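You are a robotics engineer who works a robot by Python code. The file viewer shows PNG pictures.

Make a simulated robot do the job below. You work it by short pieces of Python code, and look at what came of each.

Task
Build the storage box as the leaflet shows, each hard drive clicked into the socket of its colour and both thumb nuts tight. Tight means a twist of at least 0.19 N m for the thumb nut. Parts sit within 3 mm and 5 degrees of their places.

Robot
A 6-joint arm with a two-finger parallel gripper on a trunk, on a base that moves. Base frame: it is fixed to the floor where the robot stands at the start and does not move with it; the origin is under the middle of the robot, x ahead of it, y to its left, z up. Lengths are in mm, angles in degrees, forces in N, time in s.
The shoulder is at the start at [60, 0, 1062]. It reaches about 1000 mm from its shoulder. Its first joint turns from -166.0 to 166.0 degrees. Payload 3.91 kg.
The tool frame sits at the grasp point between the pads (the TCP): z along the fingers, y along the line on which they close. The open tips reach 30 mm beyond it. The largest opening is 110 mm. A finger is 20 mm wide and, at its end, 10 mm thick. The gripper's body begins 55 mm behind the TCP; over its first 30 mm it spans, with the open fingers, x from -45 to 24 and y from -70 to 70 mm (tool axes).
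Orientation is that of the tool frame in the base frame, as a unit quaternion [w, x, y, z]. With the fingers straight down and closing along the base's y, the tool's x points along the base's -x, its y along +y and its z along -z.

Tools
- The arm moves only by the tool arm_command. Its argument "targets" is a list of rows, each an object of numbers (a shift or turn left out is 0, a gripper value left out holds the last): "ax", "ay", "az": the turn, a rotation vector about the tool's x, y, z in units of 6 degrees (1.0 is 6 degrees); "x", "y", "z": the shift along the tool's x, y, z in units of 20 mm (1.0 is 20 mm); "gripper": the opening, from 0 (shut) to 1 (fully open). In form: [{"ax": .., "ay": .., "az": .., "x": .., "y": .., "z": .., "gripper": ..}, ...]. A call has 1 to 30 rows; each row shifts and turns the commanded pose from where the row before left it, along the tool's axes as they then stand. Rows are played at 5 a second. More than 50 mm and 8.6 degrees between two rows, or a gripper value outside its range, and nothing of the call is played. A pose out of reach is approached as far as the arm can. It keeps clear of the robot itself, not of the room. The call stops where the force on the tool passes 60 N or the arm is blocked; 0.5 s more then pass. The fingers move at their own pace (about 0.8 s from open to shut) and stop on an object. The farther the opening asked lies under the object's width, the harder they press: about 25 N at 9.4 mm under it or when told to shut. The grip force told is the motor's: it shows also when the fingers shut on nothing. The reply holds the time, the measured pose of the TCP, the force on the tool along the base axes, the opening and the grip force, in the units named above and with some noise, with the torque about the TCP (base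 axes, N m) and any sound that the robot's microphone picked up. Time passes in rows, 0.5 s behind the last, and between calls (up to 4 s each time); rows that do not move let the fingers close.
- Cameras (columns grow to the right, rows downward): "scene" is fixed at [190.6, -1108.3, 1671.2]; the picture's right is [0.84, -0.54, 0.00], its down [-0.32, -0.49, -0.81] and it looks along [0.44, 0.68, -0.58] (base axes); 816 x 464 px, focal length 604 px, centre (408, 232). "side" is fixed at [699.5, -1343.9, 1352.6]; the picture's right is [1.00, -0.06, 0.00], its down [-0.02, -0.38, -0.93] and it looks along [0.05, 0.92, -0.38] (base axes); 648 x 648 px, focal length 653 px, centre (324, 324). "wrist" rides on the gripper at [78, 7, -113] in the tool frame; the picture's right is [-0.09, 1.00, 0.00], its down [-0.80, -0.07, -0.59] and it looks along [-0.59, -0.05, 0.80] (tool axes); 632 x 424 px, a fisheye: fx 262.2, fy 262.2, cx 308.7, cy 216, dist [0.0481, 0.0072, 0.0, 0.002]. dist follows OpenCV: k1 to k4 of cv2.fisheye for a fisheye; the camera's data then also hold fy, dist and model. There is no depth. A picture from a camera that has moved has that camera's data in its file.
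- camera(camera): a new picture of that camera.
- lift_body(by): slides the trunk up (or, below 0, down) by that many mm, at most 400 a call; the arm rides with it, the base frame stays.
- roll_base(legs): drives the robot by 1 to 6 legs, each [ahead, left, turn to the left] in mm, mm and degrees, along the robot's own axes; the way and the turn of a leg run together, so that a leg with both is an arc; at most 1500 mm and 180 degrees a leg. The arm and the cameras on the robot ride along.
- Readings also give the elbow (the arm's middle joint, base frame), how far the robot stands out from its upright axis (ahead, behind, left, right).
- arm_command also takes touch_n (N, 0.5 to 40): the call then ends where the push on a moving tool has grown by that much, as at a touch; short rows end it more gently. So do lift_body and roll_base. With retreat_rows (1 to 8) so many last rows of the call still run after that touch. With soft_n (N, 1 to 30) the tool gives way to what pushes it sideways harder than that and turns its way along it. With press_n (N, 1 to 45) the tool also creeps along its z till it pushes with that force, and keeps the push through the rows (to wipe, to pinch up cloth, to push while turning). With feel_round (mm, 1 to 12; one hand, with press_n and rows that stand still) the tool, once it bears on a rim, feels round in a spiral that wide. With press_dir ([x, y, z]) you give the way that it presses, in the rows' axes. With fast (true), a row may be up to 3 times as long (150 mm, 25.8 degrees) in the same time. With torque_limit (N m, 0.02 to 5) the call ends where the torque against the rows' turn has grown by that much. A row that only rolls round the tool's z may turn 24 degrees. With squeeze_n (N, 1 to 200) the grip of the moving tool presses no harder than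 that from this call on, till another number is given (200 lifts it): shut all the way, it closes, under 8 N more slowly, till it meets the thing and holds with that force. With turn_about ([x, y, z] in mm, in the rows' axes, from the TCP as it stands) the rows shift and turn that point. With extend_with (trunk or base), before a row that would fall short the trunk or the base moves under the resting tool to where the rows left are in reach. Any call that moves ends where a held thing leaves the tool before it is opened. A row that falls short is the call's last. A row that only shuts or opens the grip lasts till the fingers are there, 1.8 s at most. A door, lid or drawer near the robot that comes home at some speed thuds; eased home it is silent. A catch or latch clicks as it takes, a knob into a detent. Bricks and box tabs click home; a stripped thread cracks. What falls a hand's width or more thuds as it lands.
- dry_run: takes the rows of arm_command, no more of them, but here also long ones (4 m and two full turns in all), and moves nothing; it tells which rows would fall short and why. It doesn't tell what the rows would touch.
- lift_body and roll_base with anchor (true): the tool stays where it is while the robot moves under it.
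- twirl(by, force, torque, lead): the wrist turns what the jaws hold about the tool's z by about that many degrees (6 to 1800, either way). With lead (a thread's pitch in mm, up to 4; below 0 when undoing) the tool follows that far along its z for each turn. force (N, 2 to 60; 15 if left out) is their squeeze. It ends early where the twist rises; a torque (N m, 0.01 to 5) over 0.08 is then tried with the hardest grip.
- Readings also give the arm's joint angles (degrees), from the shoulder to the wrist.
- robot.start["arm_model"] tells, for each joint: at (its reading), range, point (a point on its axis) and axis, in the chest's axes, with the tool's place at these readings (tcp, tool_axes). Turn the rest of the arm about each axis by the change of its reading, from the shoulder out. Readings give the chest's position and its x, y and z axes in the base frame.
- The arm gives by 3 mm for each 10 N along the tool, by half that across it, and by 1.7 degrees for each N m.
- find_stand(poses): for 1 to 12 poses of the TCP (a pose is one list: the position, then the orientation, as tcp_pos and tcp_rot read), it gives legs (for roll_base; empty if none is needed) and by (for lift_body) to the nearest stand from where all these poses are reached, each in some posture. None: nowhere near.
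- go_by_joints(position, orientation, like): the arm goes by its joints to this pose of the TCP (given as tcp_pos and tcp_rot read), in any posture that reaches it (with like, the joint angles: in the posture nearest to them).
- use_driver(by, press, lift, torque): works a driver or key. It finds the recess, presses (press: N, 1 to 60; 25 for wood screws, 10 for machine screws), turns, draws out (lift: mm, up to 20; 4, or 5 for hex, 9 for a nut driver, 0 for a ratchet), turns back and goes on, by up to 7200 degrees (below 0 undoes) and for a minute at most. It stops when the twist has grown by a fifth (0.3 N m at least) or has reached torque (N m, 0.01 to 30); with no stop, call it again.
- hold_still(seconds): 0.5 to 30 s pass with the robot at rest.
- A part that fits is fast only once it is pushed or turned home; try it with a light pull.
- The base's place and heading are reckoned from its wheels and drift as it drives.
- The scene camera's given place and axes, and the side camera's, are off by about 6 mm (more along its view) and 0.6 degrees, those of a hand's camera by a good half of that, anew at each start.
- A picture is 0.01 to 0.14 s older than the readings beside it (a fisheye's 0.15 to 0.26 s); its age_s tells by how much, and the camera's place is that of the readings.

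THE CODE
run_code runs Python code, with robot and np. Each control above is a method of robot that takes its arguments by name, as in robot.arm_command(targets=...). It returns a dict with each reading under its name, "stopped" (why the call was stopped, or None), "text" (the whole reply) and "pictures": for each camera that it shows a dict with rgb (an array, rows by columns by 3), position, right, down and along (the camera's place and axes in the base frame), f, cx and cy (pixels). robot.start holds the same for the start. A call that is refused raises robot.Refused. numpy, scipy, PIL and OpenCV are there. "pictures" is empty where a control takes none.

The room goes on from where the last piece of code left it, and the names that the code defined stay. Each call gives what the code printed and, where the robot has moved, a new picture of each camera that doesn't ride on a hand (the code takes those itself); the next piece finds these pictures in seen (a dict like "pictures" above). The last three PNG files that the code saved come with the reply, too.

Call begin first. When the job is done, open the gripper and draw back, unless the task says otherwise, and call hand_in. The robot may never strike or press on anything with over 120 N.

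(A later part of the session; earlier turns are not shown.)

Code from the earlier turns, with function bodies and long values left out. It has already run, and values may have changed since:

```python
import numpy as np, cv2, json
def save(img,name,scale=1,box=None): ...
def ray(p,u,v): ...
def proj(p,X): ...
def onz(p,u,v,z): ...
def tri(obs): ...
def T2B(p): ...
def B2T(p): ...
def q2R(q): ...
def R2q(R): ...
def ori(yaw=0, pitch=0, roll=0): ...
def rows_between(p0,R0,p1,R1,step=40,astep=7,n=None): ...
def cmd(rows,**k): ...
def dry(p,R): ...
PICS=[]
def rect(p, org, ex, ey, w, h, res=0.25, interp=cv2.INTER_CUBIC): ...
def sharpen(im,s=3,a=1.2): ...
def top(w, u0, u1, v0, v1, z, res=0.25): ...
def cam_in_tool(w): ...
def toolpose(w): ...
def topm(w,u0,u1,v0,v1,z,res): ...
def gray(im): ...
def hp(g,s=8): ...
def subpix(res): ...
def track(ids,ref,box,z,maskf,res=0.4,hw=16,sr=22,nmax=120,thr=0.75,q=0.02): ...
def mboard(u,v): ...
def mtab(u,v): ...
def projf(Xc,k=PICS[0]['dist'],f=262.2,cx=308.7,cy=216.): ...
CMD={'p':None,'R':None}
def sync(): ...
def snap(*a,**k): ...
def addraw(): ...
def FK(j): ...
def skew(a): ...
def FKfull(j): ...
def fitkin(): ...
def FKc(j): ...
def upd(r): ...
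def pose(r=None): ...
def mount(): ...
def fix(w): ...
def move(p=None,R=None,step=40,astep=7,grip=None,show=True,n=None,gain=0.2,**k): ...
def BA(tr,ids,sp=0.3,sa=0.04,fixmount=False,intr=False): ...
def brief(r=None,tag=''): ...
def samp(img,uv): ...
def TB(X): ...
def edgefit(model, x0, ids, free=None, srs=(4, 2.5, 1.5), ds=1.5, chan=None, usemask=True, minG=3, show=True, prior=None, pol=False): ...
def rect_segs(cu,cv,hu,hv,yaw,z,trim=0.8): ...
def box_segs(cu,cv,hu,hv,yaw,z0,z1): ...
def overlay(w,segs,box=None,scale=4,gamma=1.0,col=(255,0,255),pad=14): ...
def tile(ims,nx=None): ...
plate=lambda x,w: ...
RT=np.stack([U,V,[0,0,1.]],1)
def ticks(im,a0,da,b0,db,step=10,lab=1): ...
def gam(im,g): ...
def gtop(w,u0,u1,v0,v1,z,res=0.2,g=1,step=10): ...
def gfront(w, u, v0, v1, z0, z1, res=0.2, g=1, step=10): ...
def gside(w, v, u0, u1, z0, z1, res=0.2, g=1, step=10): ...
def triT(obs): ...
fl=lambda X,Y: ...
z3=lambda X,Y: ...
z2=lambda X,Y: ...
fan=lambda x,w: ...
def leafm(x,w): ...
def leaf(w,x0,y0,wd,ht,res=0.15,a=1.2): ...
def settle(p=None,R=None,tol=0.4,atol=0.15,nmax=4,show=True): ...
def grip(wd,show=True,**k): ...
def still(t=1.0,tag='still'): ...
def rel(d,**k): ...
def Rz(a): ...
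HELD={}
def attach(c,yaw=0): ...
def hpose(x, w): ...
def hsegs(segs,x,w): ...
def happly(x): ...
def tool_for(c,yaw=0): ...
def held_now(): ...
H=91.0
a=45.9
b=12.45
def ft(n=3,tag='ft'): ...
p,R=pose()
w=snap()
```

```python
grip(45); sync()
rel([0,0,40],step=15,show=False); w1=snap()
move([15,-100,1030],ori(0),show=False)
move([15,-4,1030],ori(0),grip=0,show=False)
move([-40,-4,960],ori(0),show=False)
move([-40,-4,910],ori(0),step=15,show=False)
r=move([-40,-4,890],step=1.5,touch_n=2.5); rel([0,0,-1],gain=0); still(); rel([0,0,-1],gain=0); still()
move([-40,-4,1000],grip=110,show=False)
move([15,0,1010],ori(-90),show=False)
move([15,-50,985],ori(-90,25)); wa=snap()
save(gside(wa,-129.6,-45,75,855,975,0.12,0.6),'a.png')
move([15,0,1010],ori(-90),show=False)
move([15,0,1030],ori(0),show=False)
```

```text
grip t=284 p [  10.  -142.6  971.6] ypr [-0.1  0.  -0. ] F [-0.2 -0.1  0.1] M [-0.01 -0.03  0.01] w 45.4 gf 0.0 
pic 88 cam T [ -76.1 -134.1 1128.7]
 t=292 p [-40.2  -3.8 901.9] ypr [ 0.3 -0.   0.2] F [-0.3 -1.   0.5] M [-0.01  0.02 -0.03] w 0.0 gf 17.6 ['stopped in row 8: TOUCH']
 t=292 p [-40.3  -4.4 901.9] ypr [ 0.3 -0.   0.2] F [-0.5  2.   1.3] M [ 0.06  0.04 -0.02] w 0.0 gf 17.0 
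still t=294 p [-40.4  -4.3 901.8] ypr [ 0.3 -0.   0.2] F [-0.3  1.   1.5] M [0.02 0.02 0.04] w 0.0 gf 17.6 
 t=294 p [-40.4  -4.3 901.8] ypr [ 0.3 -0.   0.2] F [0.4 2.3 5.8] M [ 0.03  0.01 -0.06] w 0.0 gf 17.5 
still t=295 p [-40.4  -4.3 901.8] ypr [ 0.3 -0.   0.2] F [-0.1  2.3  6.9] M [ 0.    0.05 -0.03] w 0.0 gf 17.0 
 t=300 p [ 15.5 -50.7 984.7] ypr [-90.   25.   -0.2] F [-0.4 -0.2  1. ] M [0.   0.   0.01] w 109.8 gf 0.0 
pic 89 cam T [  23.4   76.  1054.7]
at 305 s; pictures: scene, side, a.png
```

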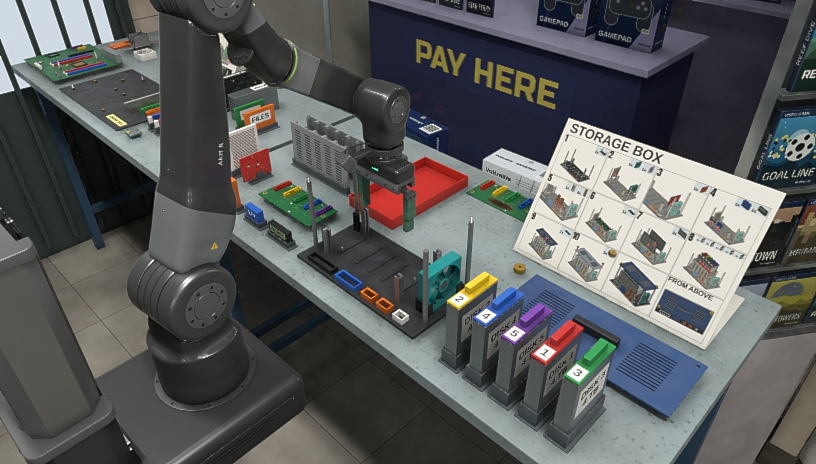

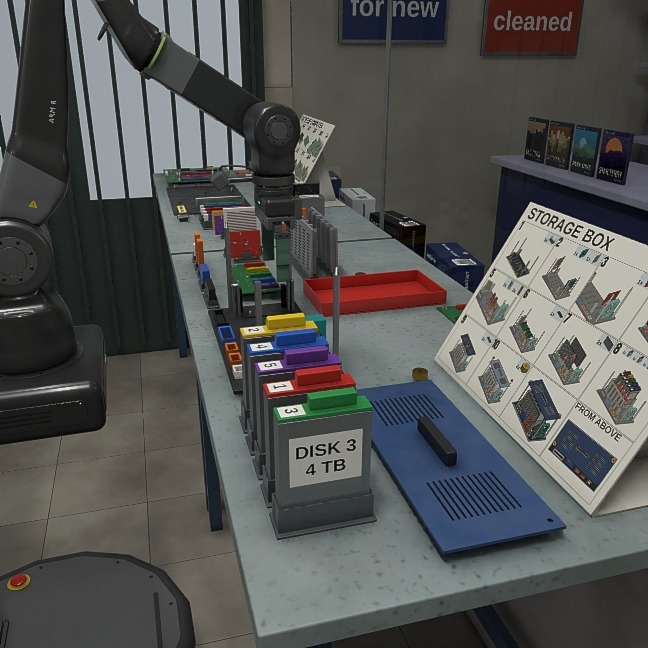

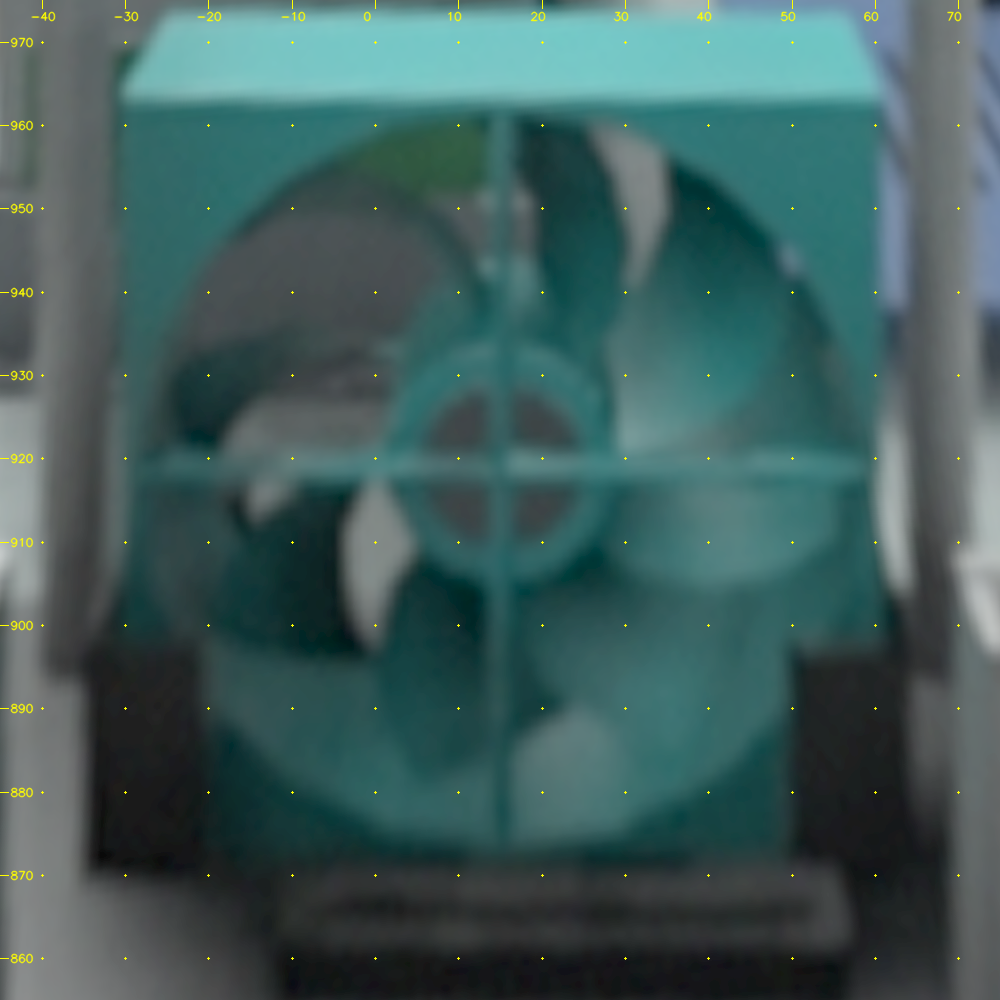

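```python
move([15,0,1110],ori(0),show=False)
move([30,400,1110],ori(0),show=False)
c4=len(PICS)
for p,y,pt in [([100,540,1060],0,0),([20,540,1060],0,0),([15,470,1030],90,10),([20,450,1040],45,0),([0,490,1040],0,0),([0,400,990],0,0),([0,300,990],0,0)]:
    r=move(p,ori(y,pt),show=False)
    if r['stopped']: break
    snap()
save(gtop(c4,-60,110,440,620,980,0.2),'a.png')
save(gam(PICS[c4+2]['rgb'],0.8)[::-1,::-1],'b.png',4,(150,170,490,424))
save(gtop(c4+5,-100,-30,190,540,900,0.25),'c.png')
```

```text
pic 90 cam T [  15.5  545.7 1179.9]
pic 91 cam T [ -64.9  546.1 1177.1]
pic 92 cam T [   7.8  366.1 1129.3]
pic 93 cam T [ -45.8  395.6 1157. ]
pic 94 cam T [ -86.6  497.8 1156.9]
pic 95 cam T [ -85.1  407.1 1108.6]
pic 96 cam T [ -85.5  308.  1107.7]
at 325 s; pictures: scene, side, a.png, b.png, c.png
```

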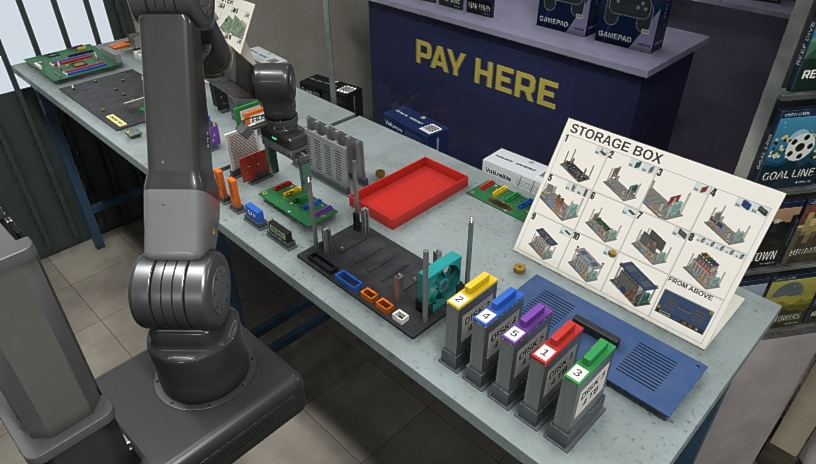

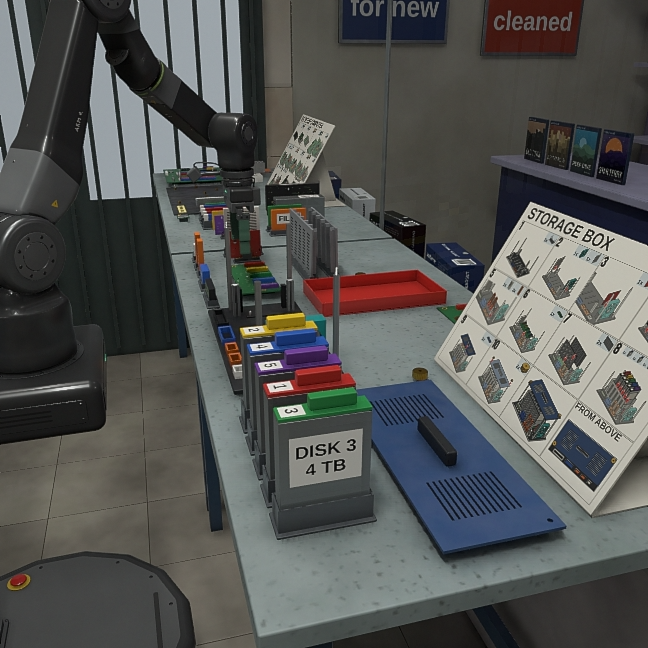

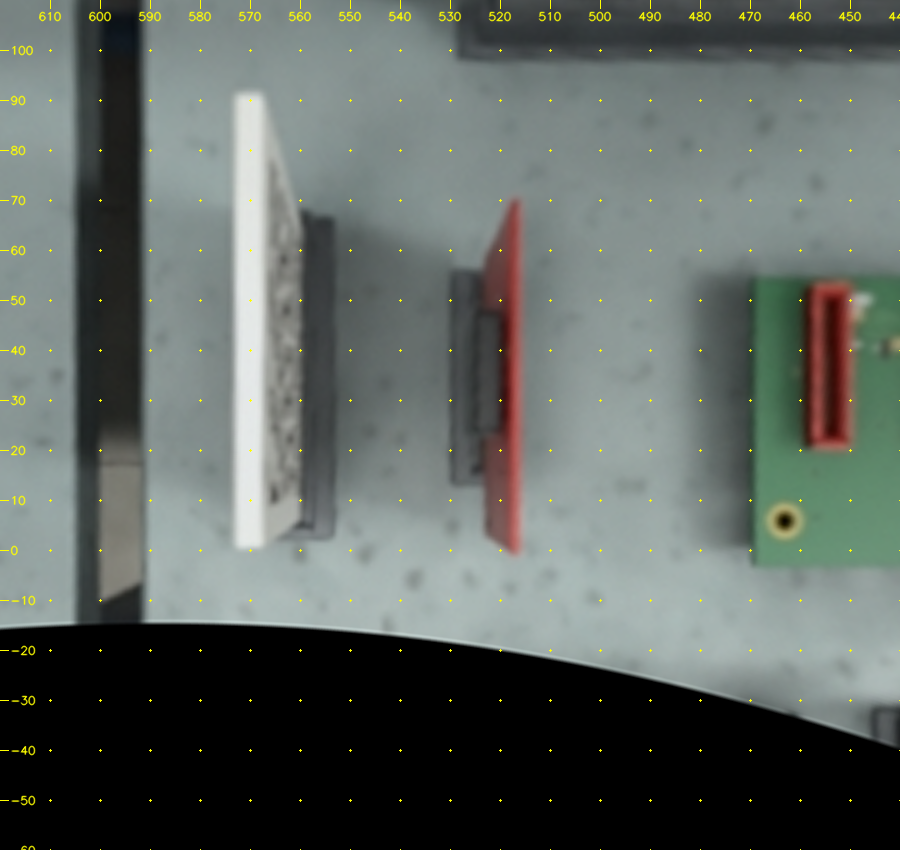

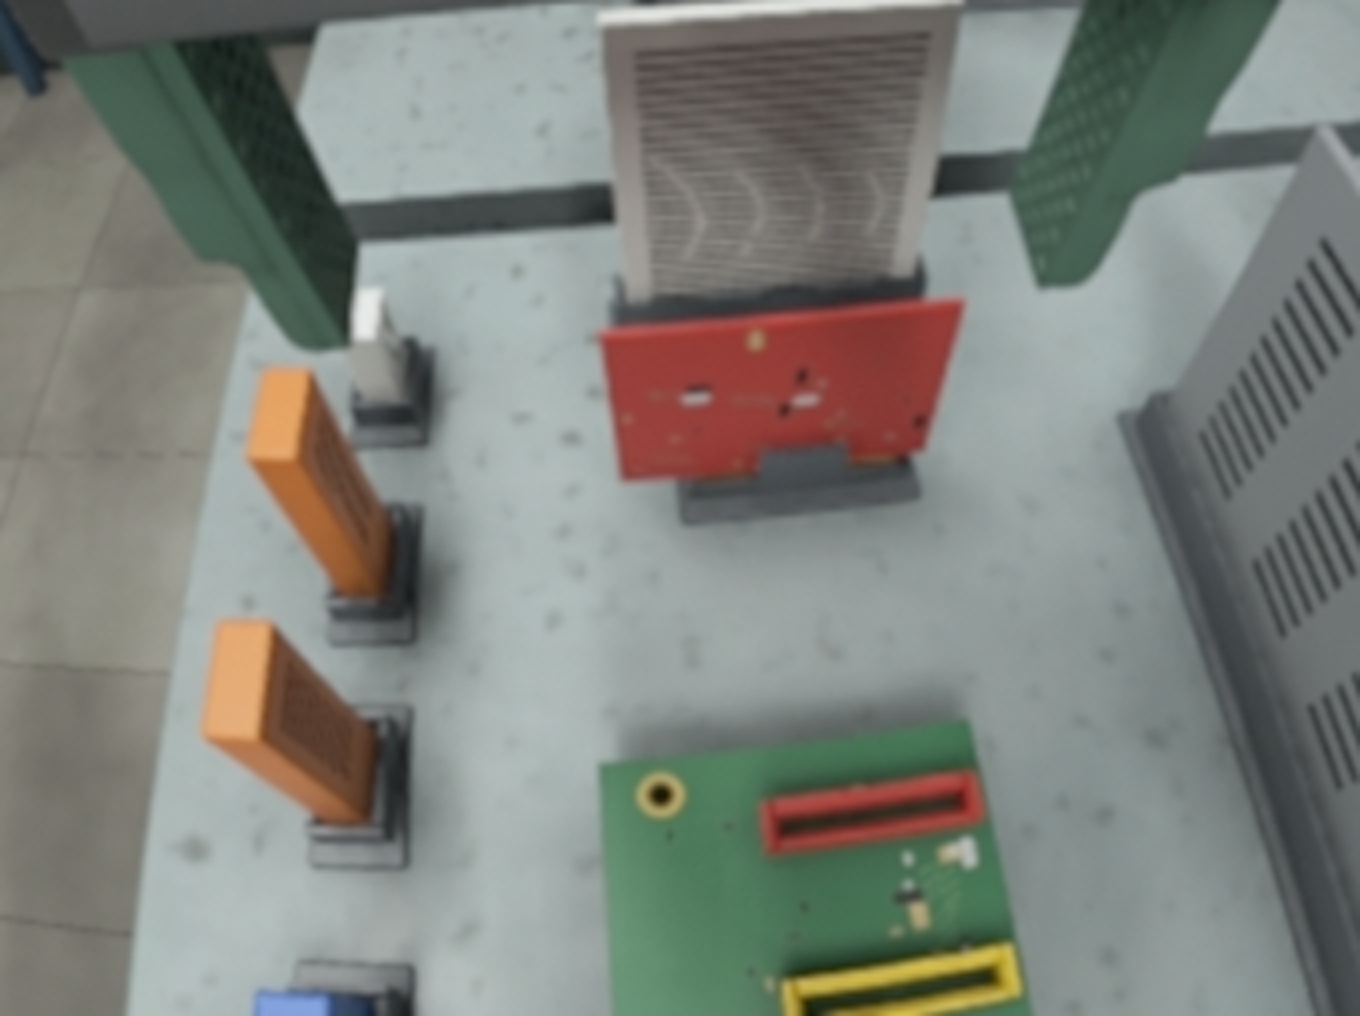

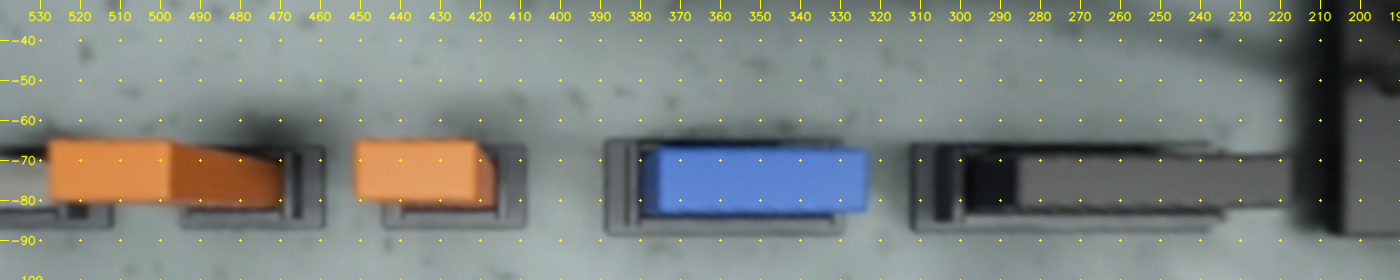

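```python
def vis_box(cu,cv,hu,hv,yaw,z0,z1,w,lean=(0,0),trim=1.0,top=True):
    # top edges plus the silhouette uprights, leaning about the top
    c,s_=np.cos(np.radians(yaw)),np.sin(np.radians(yaw))
    f=lambda a,b,z:np.array([cu+c*a-s_*b+lean[0]*(z-z1),cv+s_*a+c*b+lean[1]*(z-z1),z])
    sg=rect_segs(cu,cv,hu,hv,yaw,z1,trim) if top else []
    d=B2T(w['position'])-[cu,cv,0]; ca,cb=c*d[0]+s_*d[1],-s_*d[0]+c*d[1]
    for sa in (-1,1):
        for sb in (-1,1):
            va=sa*ca>hu+2; vb=sb*cb>hv+2
            sg.append((f(sa*hu,sb*hv,z0),f(sa*hu,sb*hv,z1-trim)) if va!=vb else None)
    return sg
gr=lambda x,w:vis_box(*x[:5],915,x[5],w,x[6:8]/100)
gi=[90,91,92,93,94,95,18,33]
xg=edgefit(gr,[46,570,45.5,2.8,0,980,0,0],gi,srs=(5,3,2,1.5),minG=10,ds=1)
save(tile([overlay(PICS[i],gr(xg,PICS[i]),scale=4) for i in (90,91,93,94,18,33)],3),'a.png')
save(tile([gside(92,xg[1]-xg[3],-10,100,855,990,0.2),gside(92,507,-10,100,855,990,0.2)]),'b.png')
save(tile([gtop(i,-42,70,132,162,z,0.12,0.5,5) for z in (919,) for i in (70,67,68,72,13)]),'c.png')
```

```text
fit [ 45.12 569.6   44.49   3.     0.   983.47  -0.16  -1.73] n 1360 med 0.26
at 325 s; pictures: a.png, b.png, c.png
```

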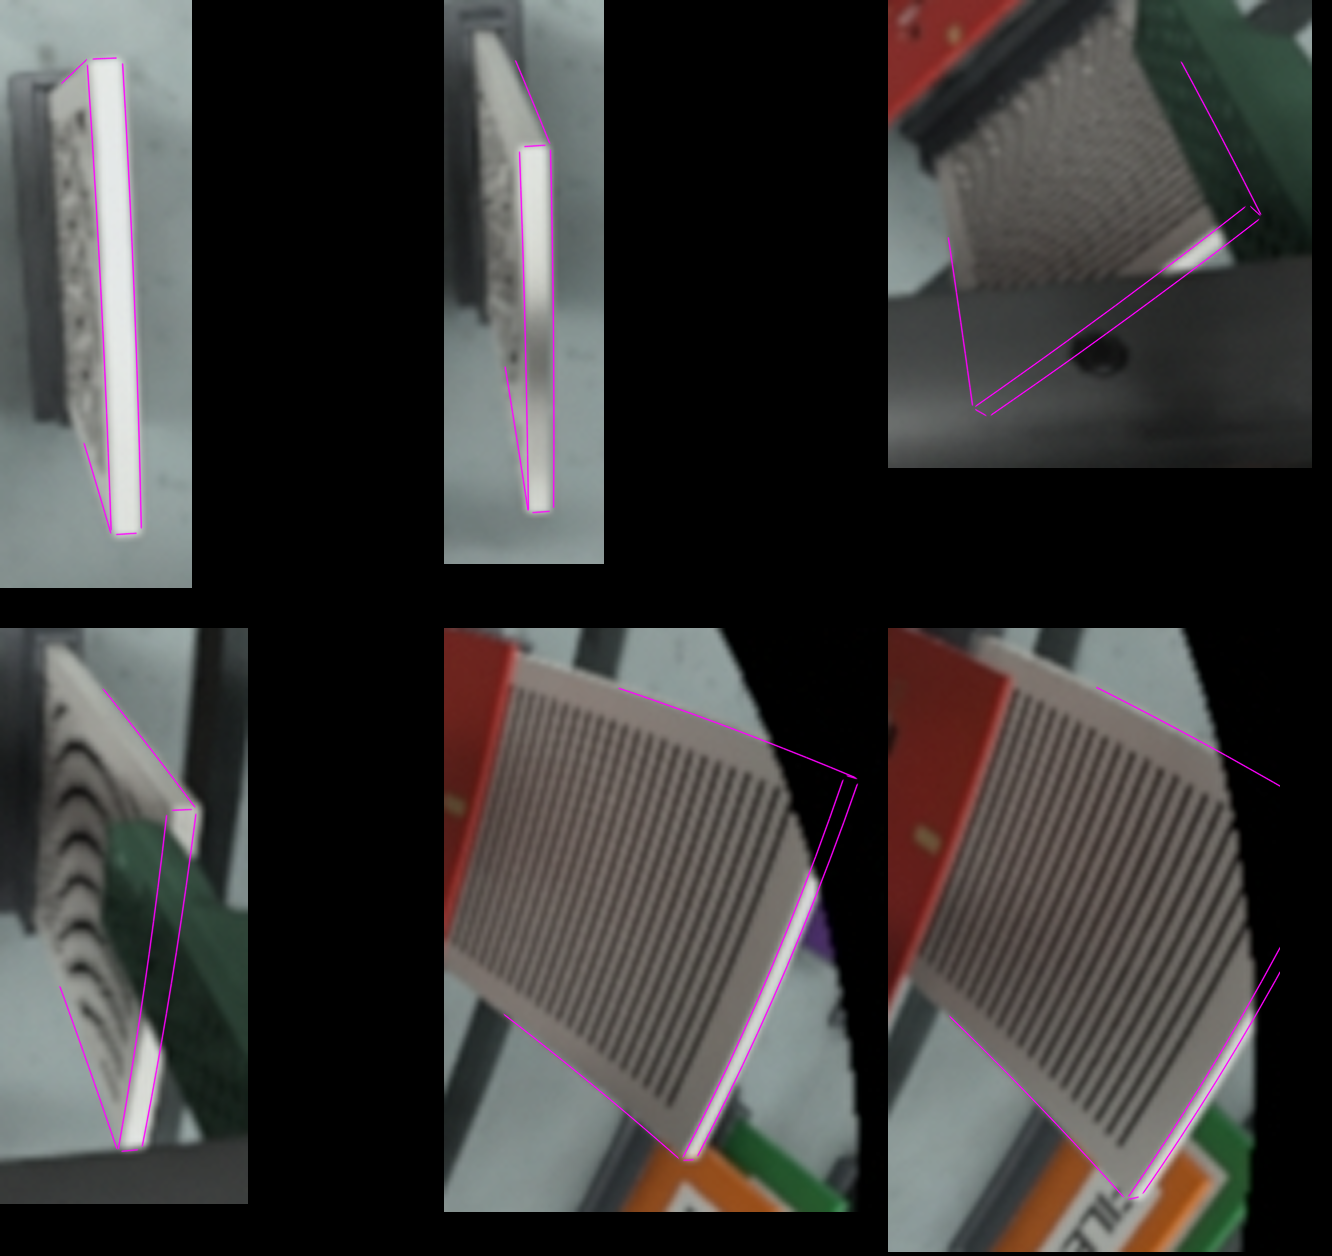

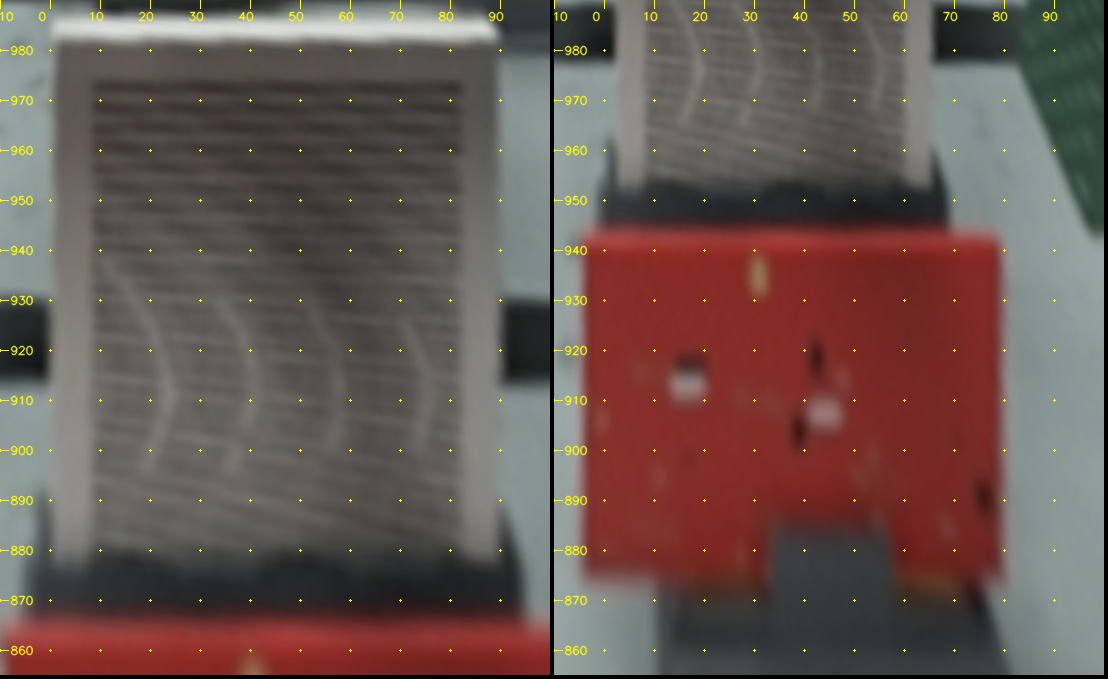

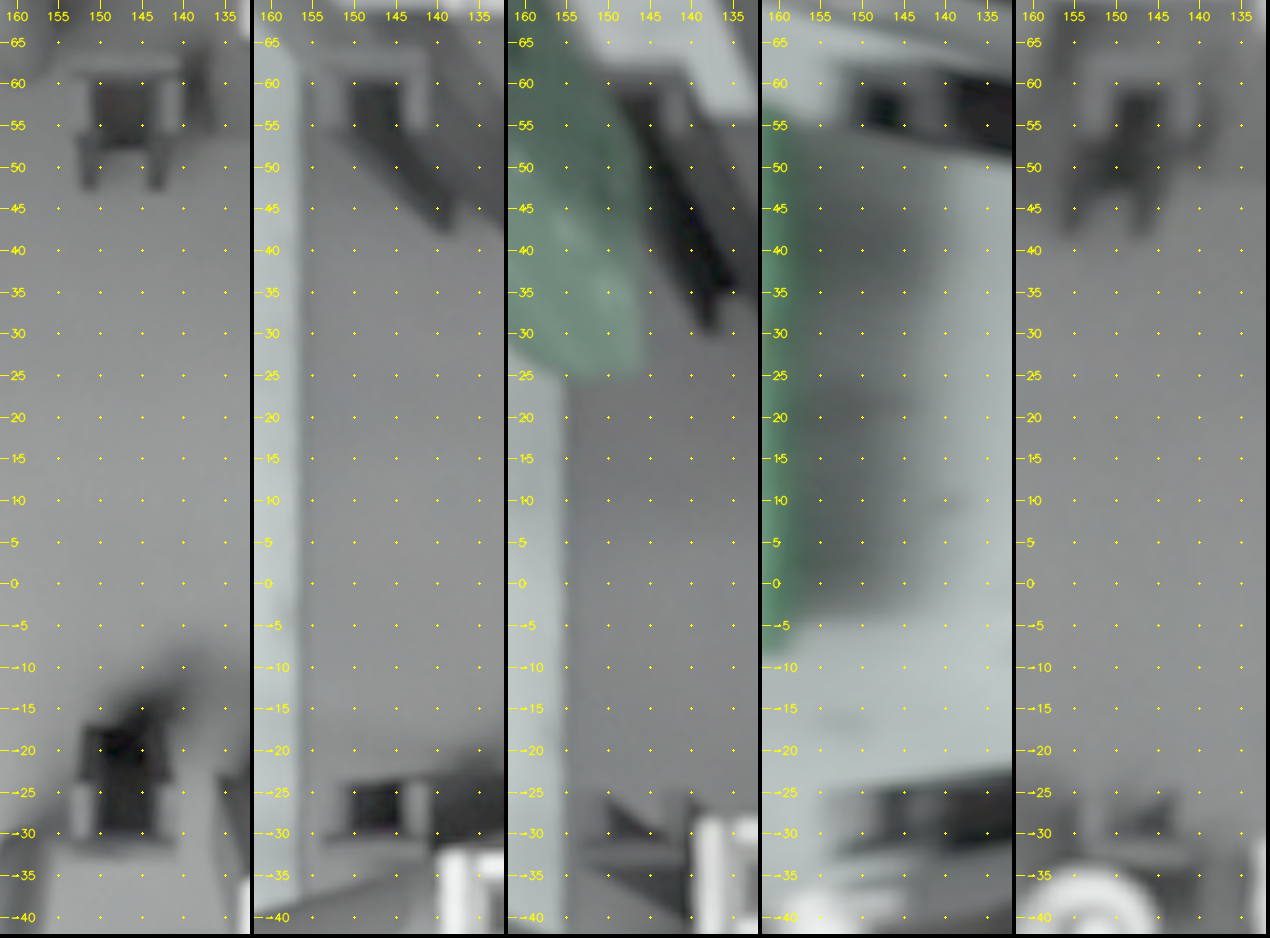

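```python
def pick(p,R,open_w,zsafe,zapp=25,squeeze=None):
    p=np.asarray(p,float)
    if CMD['p'][2]<zsafe-1: move([CMD['p'][0],CMD['p'][1],zsafe],show=False)
    move([p[0],p[1],zsafe],R,grip=open_w,show=False)
    move([p[0],p[1],p[2]+zapp],R,step=25,show=False); settle([p[0],p[1],p[2]+zapp],R,nmax=2,show=False)
    r=move(p,R,step=8,touch_n=4,show=False)
    if r['stopped']: return False
    settle(p,R,nmax=2); w0=snap(quiet=True)
    grip(0,**({} if squeeze is None else dict(squeeze_n=squeeze)))
    F=still(0.6); w1=snap(); return True
ok=pick([45.1,569.8,990.5],ori(0),36,1070)
if ok:
    attach([45.1,569.8,862.5],0); print(HELD)
    r=rel([0,0,25],step=3,touch_n=10); still()
    if not r['stopped']:
        rel([0,0,60],show=False); w1=snap()
        save(tile([overlay(w,hsegs(box_segs(0,0,44.7,3,0,0,120),np.zeros(6),w),(260,60,360,260),5) for w in PICS[-3:]]),'a.png')
```

```text
settled 1 t=333 p [ 45.5 569.8 990.5] ypr [-0.  -0.2  0.1] F [ 0.8  0.3 -0.2] M [ 0.02  0.01 -0.04] w 35.5 gf 0.1 
grip t=335 p [ 45.6 570.  990.5] ypr [-0.  -0.2  0.1] F [ 0.1  0.1 -0.2] M [-0.01 -0.01  0.  ] w 4.9 gf 25.5 
still t=336 p [ 45.6 570.  990.5] ypr [-0.  -0.2  0.1] F [-0.  -0.3 -0.1] M [-0.03  0.01  0.  ] w 4.9 gf 25.5 
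pic 98 cam T [ -39.   577.4 1106.8]
{'c': array([ -0.12,  -0.04, 126.77]), 'R': array([[-1.,  0.,  0.],
       [ 0.,  1., -0.],
       [-0., -0., -1.]])}
 t=339 p [  45.4  569.6 1015.7] ypr [-0.  -0.3 -0. ] F [-1.2 -0.7 -0.3] M [-0.01 -0.01 -0.02] w 4.9 gf 25.0 
still t=340 p [  45.4  569.6 1015.7] ypr [-0.  -0.3 -0. ] F [ 0.2 -0.2 -0.2] M [-0.01  0.   -0.02] w 4.9 gf 24.8 
pic 99 cam T [ -40.4  577.4 1193.4]
at 342 s; pictures: scene, side, a.png
```

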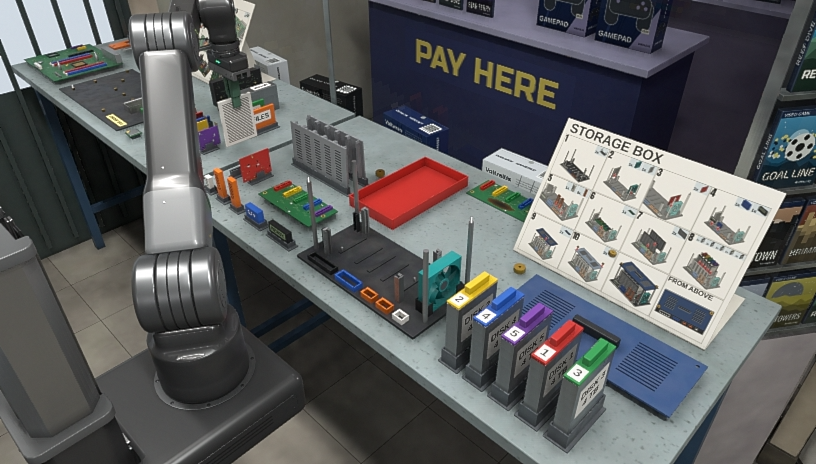

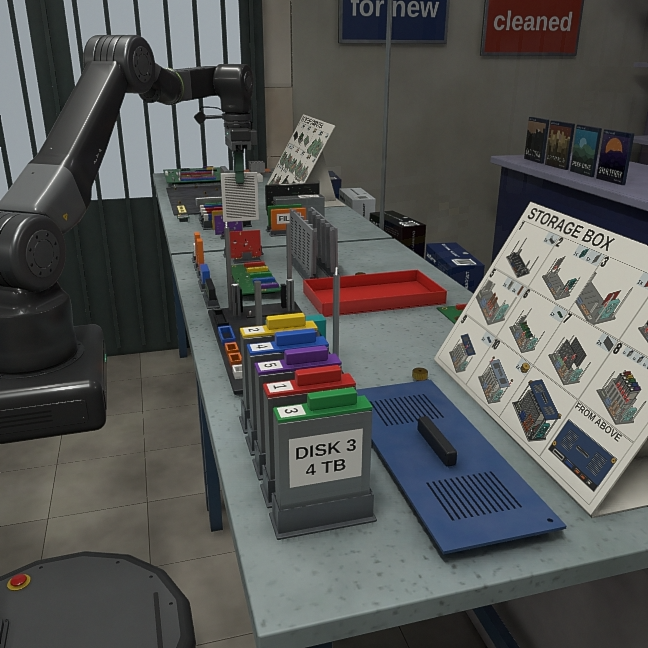

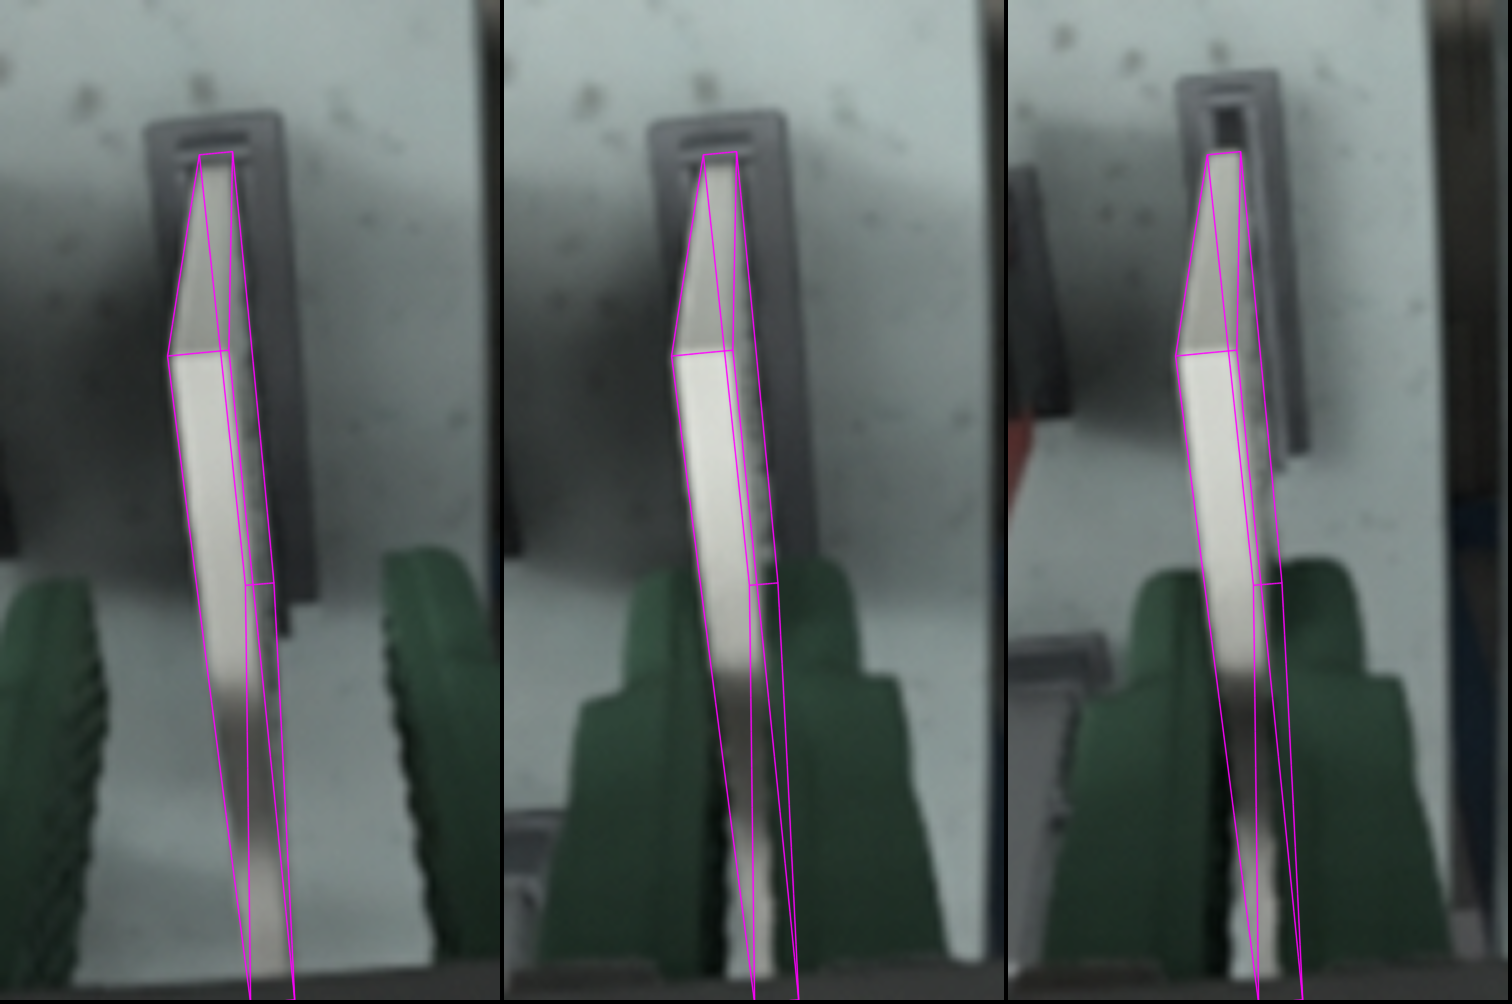

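```python
HELD['c'][2]=127.7
move([45,569,1095],show=False); move([15,400,1095],ori(0),show=False); move([15,220,1090],show=False)
p,R=tool_for([15.1,147.1,955]); move(p,R,step=15,show=False,touch_n=5)
p,R=tool_for([15.1,147.1,925]); move(p,R,step=10,show=False,touch_n=4); settle(p,R); w=snap(); print(held_now())
save(tile([overlay(w,hsegs(box_segs(0,0,44.7,3,0,0,120),np.zeros(6),w)[:1],(275,65,345,135),10,0.5),gtop(w,-45,25,125,170,920,0.1,0.5,5)]),'a.png')
```

```text
settled 3 t=354 p [  15.7  147.6 1052.9] ypr [ 0.  -0.4  0.2] F [-0.6  0.4 -0.2] M [ 0.01  0.02 -0.02] w 4.9 gf 24.7 
pic 100 cam T [ -68.6  154.5 1170.7]
(array([ 14.92, 147.97, 925.2 ]), array([0.21, 0.13, 0.07]))
at 354 s; pictures: scene, side, a.png
```

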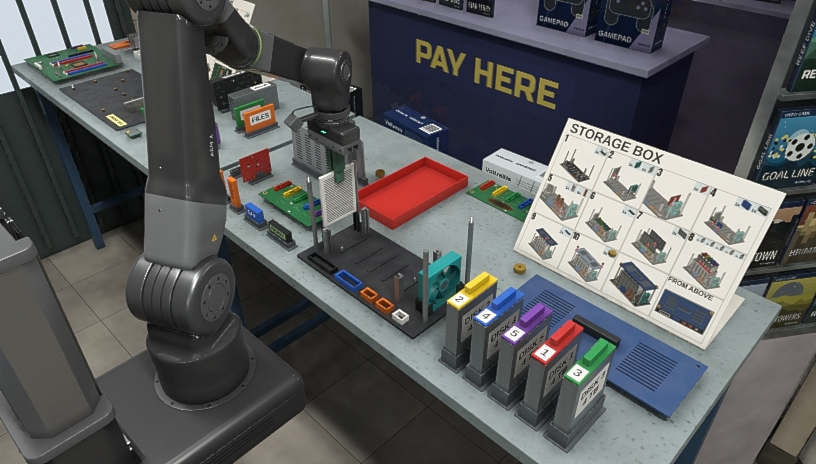

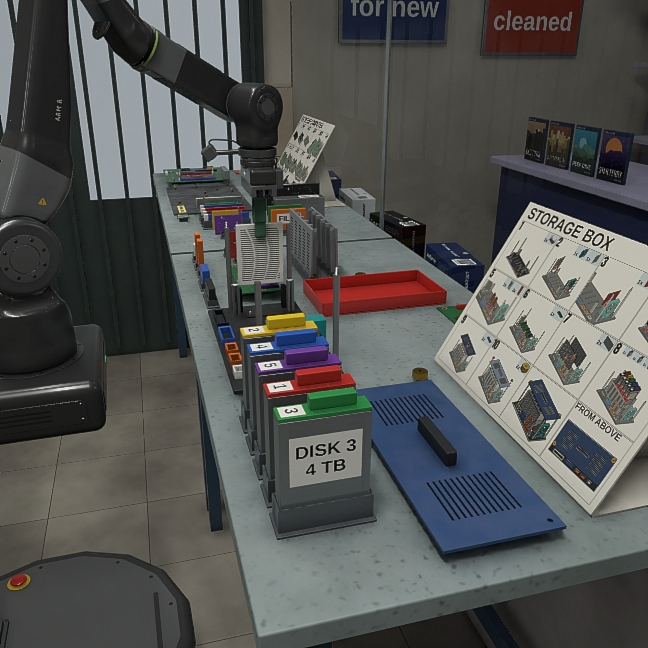

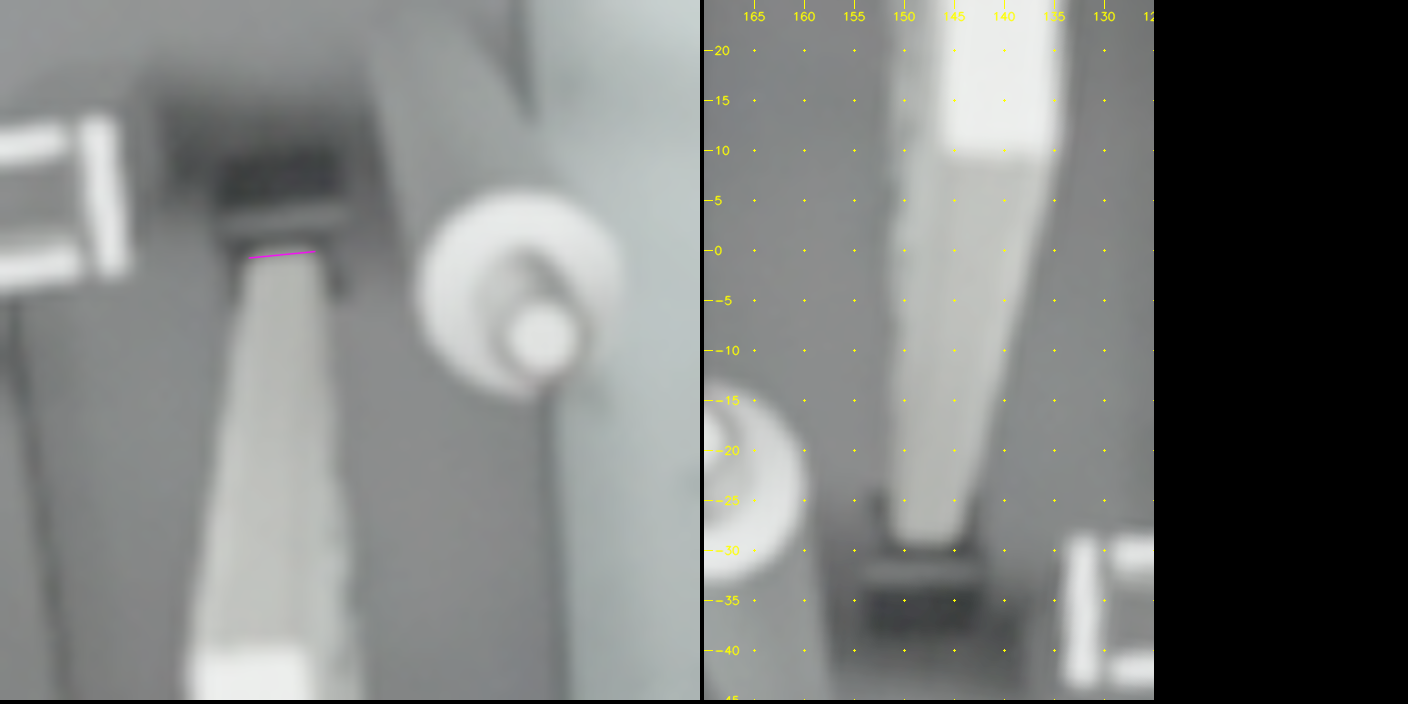

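```python
def down_to(zb,touch=6,step=1.5):
    c,_=held_now(); dz=zb-(CMD['p']+CMD['R']@HELD['c'])[2]
    p0=CMD['p'].copy(); R0=CMD['R'].copy()
    r=move(p0+[0,0,dz],R0,step=max(step,abs(dz)/30),touch_n=touch,gain=0,show=False)
    if r['stopped']: CMD['p'][:2]=p0[:2]; CMD['R']=R0
    print('  down ->',held_now()[0].round(1),'stopped' if r['stopped'] else '',[l for l in r['text'].split('\n') if 'sound' in l.lower() or 'click' in l.lower() or 'heard' in l.lower()])
    return r
r=down_to(910); ft(1)
if not r['stopped']:
    r=down_to(867,step=2); ft(1)
```

```text
down -> [ 14.6 147.8 909.4]  []
ft F [ 0.2  0.2 -0.6] M [-0.03 -0.    0.02] held [ 15.2 147.2 909.9] [0.2  0.13 0.05]
 t=362 p [ 16.1 146.9 998.5] ypr [-0.  -0.6 -0.4] F [ 0.1  0.1 -0.4] M [ 0.07 -0.04 -0.03] w 4.9 gf 24.5 ['stopped in row 21: TOUCH']
  down -> [ 14.9 146.  870.8] stopped []
ft F [-0.1  0.5 -0.1] M [ 0.06 -0.02  0.01] held [ 14.9 146.  870.8] [-0.37  0.3   0.01]
at 362 s; pictures: scene, side
```

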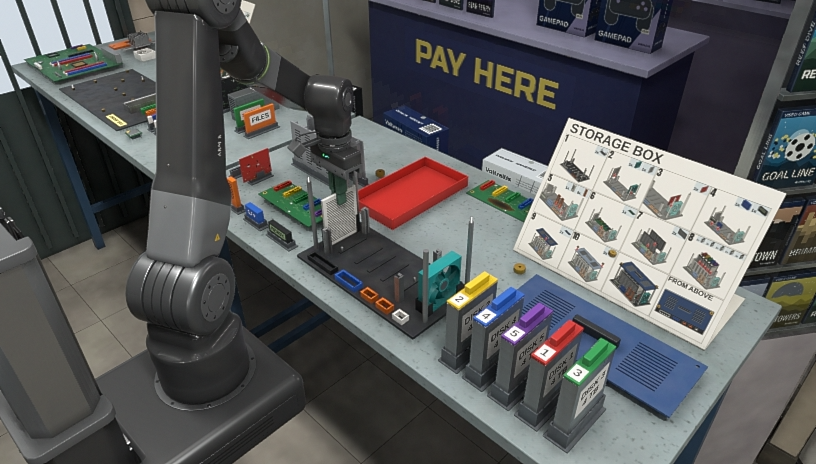

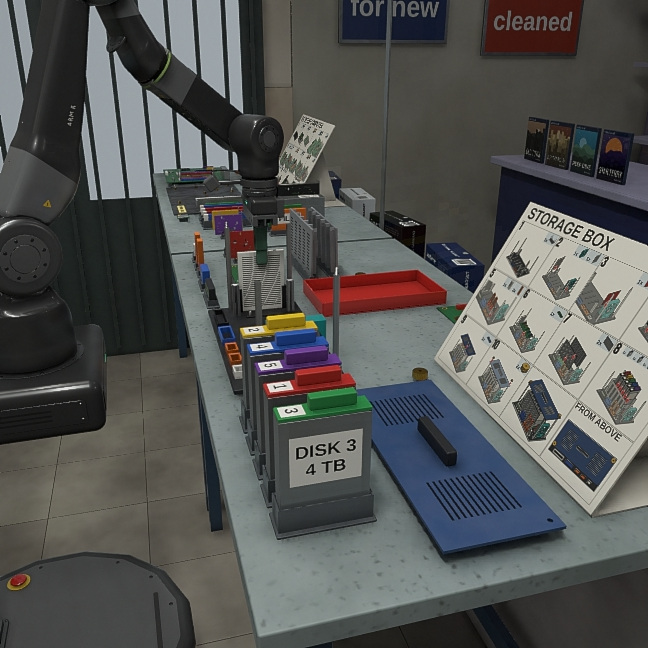

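```python
def push(fmax,dz=1.5,nmax=14):
    for i in range(nmax):
        p0,R0=CMD['p'].copy(),CMD['R'].copy()
        rows=rows_between(p0,R0,p0+[0,0,-dz],R0,n=1)+[{},{}]
        r=cmd(rows); CMD['p']=p0+[0,0,-dz]; brief(r,' push'); F=np.array(r.get('mean force',r['wrist_force']))@RT
        if r['stopped']: sync(); break
        if F[2]>fmax: break
    return r
def ease(f=0.5):
    p,R=pose(); p0,R0=CMD['p'].copy(),CMD['R'].copy(); p1=np.array([p0[0],p0[1],p[2]-f])
    r=cmd(rows_between(p0,R0,p1,R0,step=4)+[{},{}]); CMD['p']=p1; brief(r,' eased')
push(12); ease(); grip(30); rel([0,0,40],step=15,show=False); w=snap()
move([15,147,1110],show=False,grip=110)
move([40,430,1110],ori(0),show=False)
c5=len(PICS)
for p,y,pt in [([40,440,985],90,15),([40,470,1030],90,0),([60,510,1030],0,0),([60,510,990],0,0),([110,510,990],0,0),([40,520,1020],-45,0),([38,540,1000],-90,0),([38,540,1000],-90,20)]:
    r=move(p,ori(y,pt),show=False)
    if r['stopped']: break
    snap()
save(tile([gside(c5,507,-10,90,855,950,0.15),gside(c5+7,509,-10,90,855,950,0.15)]),'a.png')
save(tile([gtop(i,-20,95,490,530,942,0.12,1,5) for i in (c5+2,c5+3,c5+4)]),'b.png')
save(tile([gtop(i,-20,65,-130,-100,z,0.12,0.6,5) for z in (877,) for i in (69,66,82,85,11)]),'c.png')
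```

```text
push t=363 p [ 16.3 147.5 998.2] ypr [ 0.  -0.4 -0.4] F [-1.1  0.4  3.8] M [ 0.02 -0.06 -0.02] w 4.9 gf 24.7 
 push t=364 p [ 16.1 147.1 997.8] ypr [-0.  -0.3 -0.4] F [-1.  -0.3  5.7] M [ 0.05 -0.07  0.02] w 4.9 gf 24.9 
 push t=364 p [ 16.8 147.4 998.3] ypr [-0.  -0.2 -0.4] F [-1.1  0.2 11.3] M [ 0.05 -0.06  0.  ] w 4.9 gf 25.2 
 push t=365 p [ 16.7 147.4 997.5] ypr [-0.  -0.3 -0.4] F [-0.9  0.  13.6] M [ 0.04  0.03 -0.03] w 4.9 gf 25.3 
 eased t=366 p [ 15.6 146.6 997.9] ypr [-0.  -0.3 -0.3] F [0.2 1.  2.8] M [ 0.12 -0.1   0.01] w 4.9 gf 24.7 
grip t=368 p [ 16.2 146.9 997.2] ypr [-0.  -0.2 -0.2] F [-0.2  0.3  1.7] M [0.02 0.02 0.03] w 30.2 gf 0.0 
pic 101 cam T [ -68.7  154.7 1155.1]
pic 102 cam T [  33.2  328.6 1076.4]
pic 103 cam T [  32.   385.7 1147. ]
pic 104 cam T [ -24.9  517.1 1145.6]
pic 105 cam T [ -25.   518.9 1107.3]
pic 106 cam T [  24.5  517.  1106.7]
pic 107 cam T [ -12.9  584.8 1136.7]
pic 108 cam T [  44.9  625.  1118.1]
pic 109 cam T [  45.3  659.  1082.4]
at 391 s; pictures: scene, side, a.png, b.png, c.png
```

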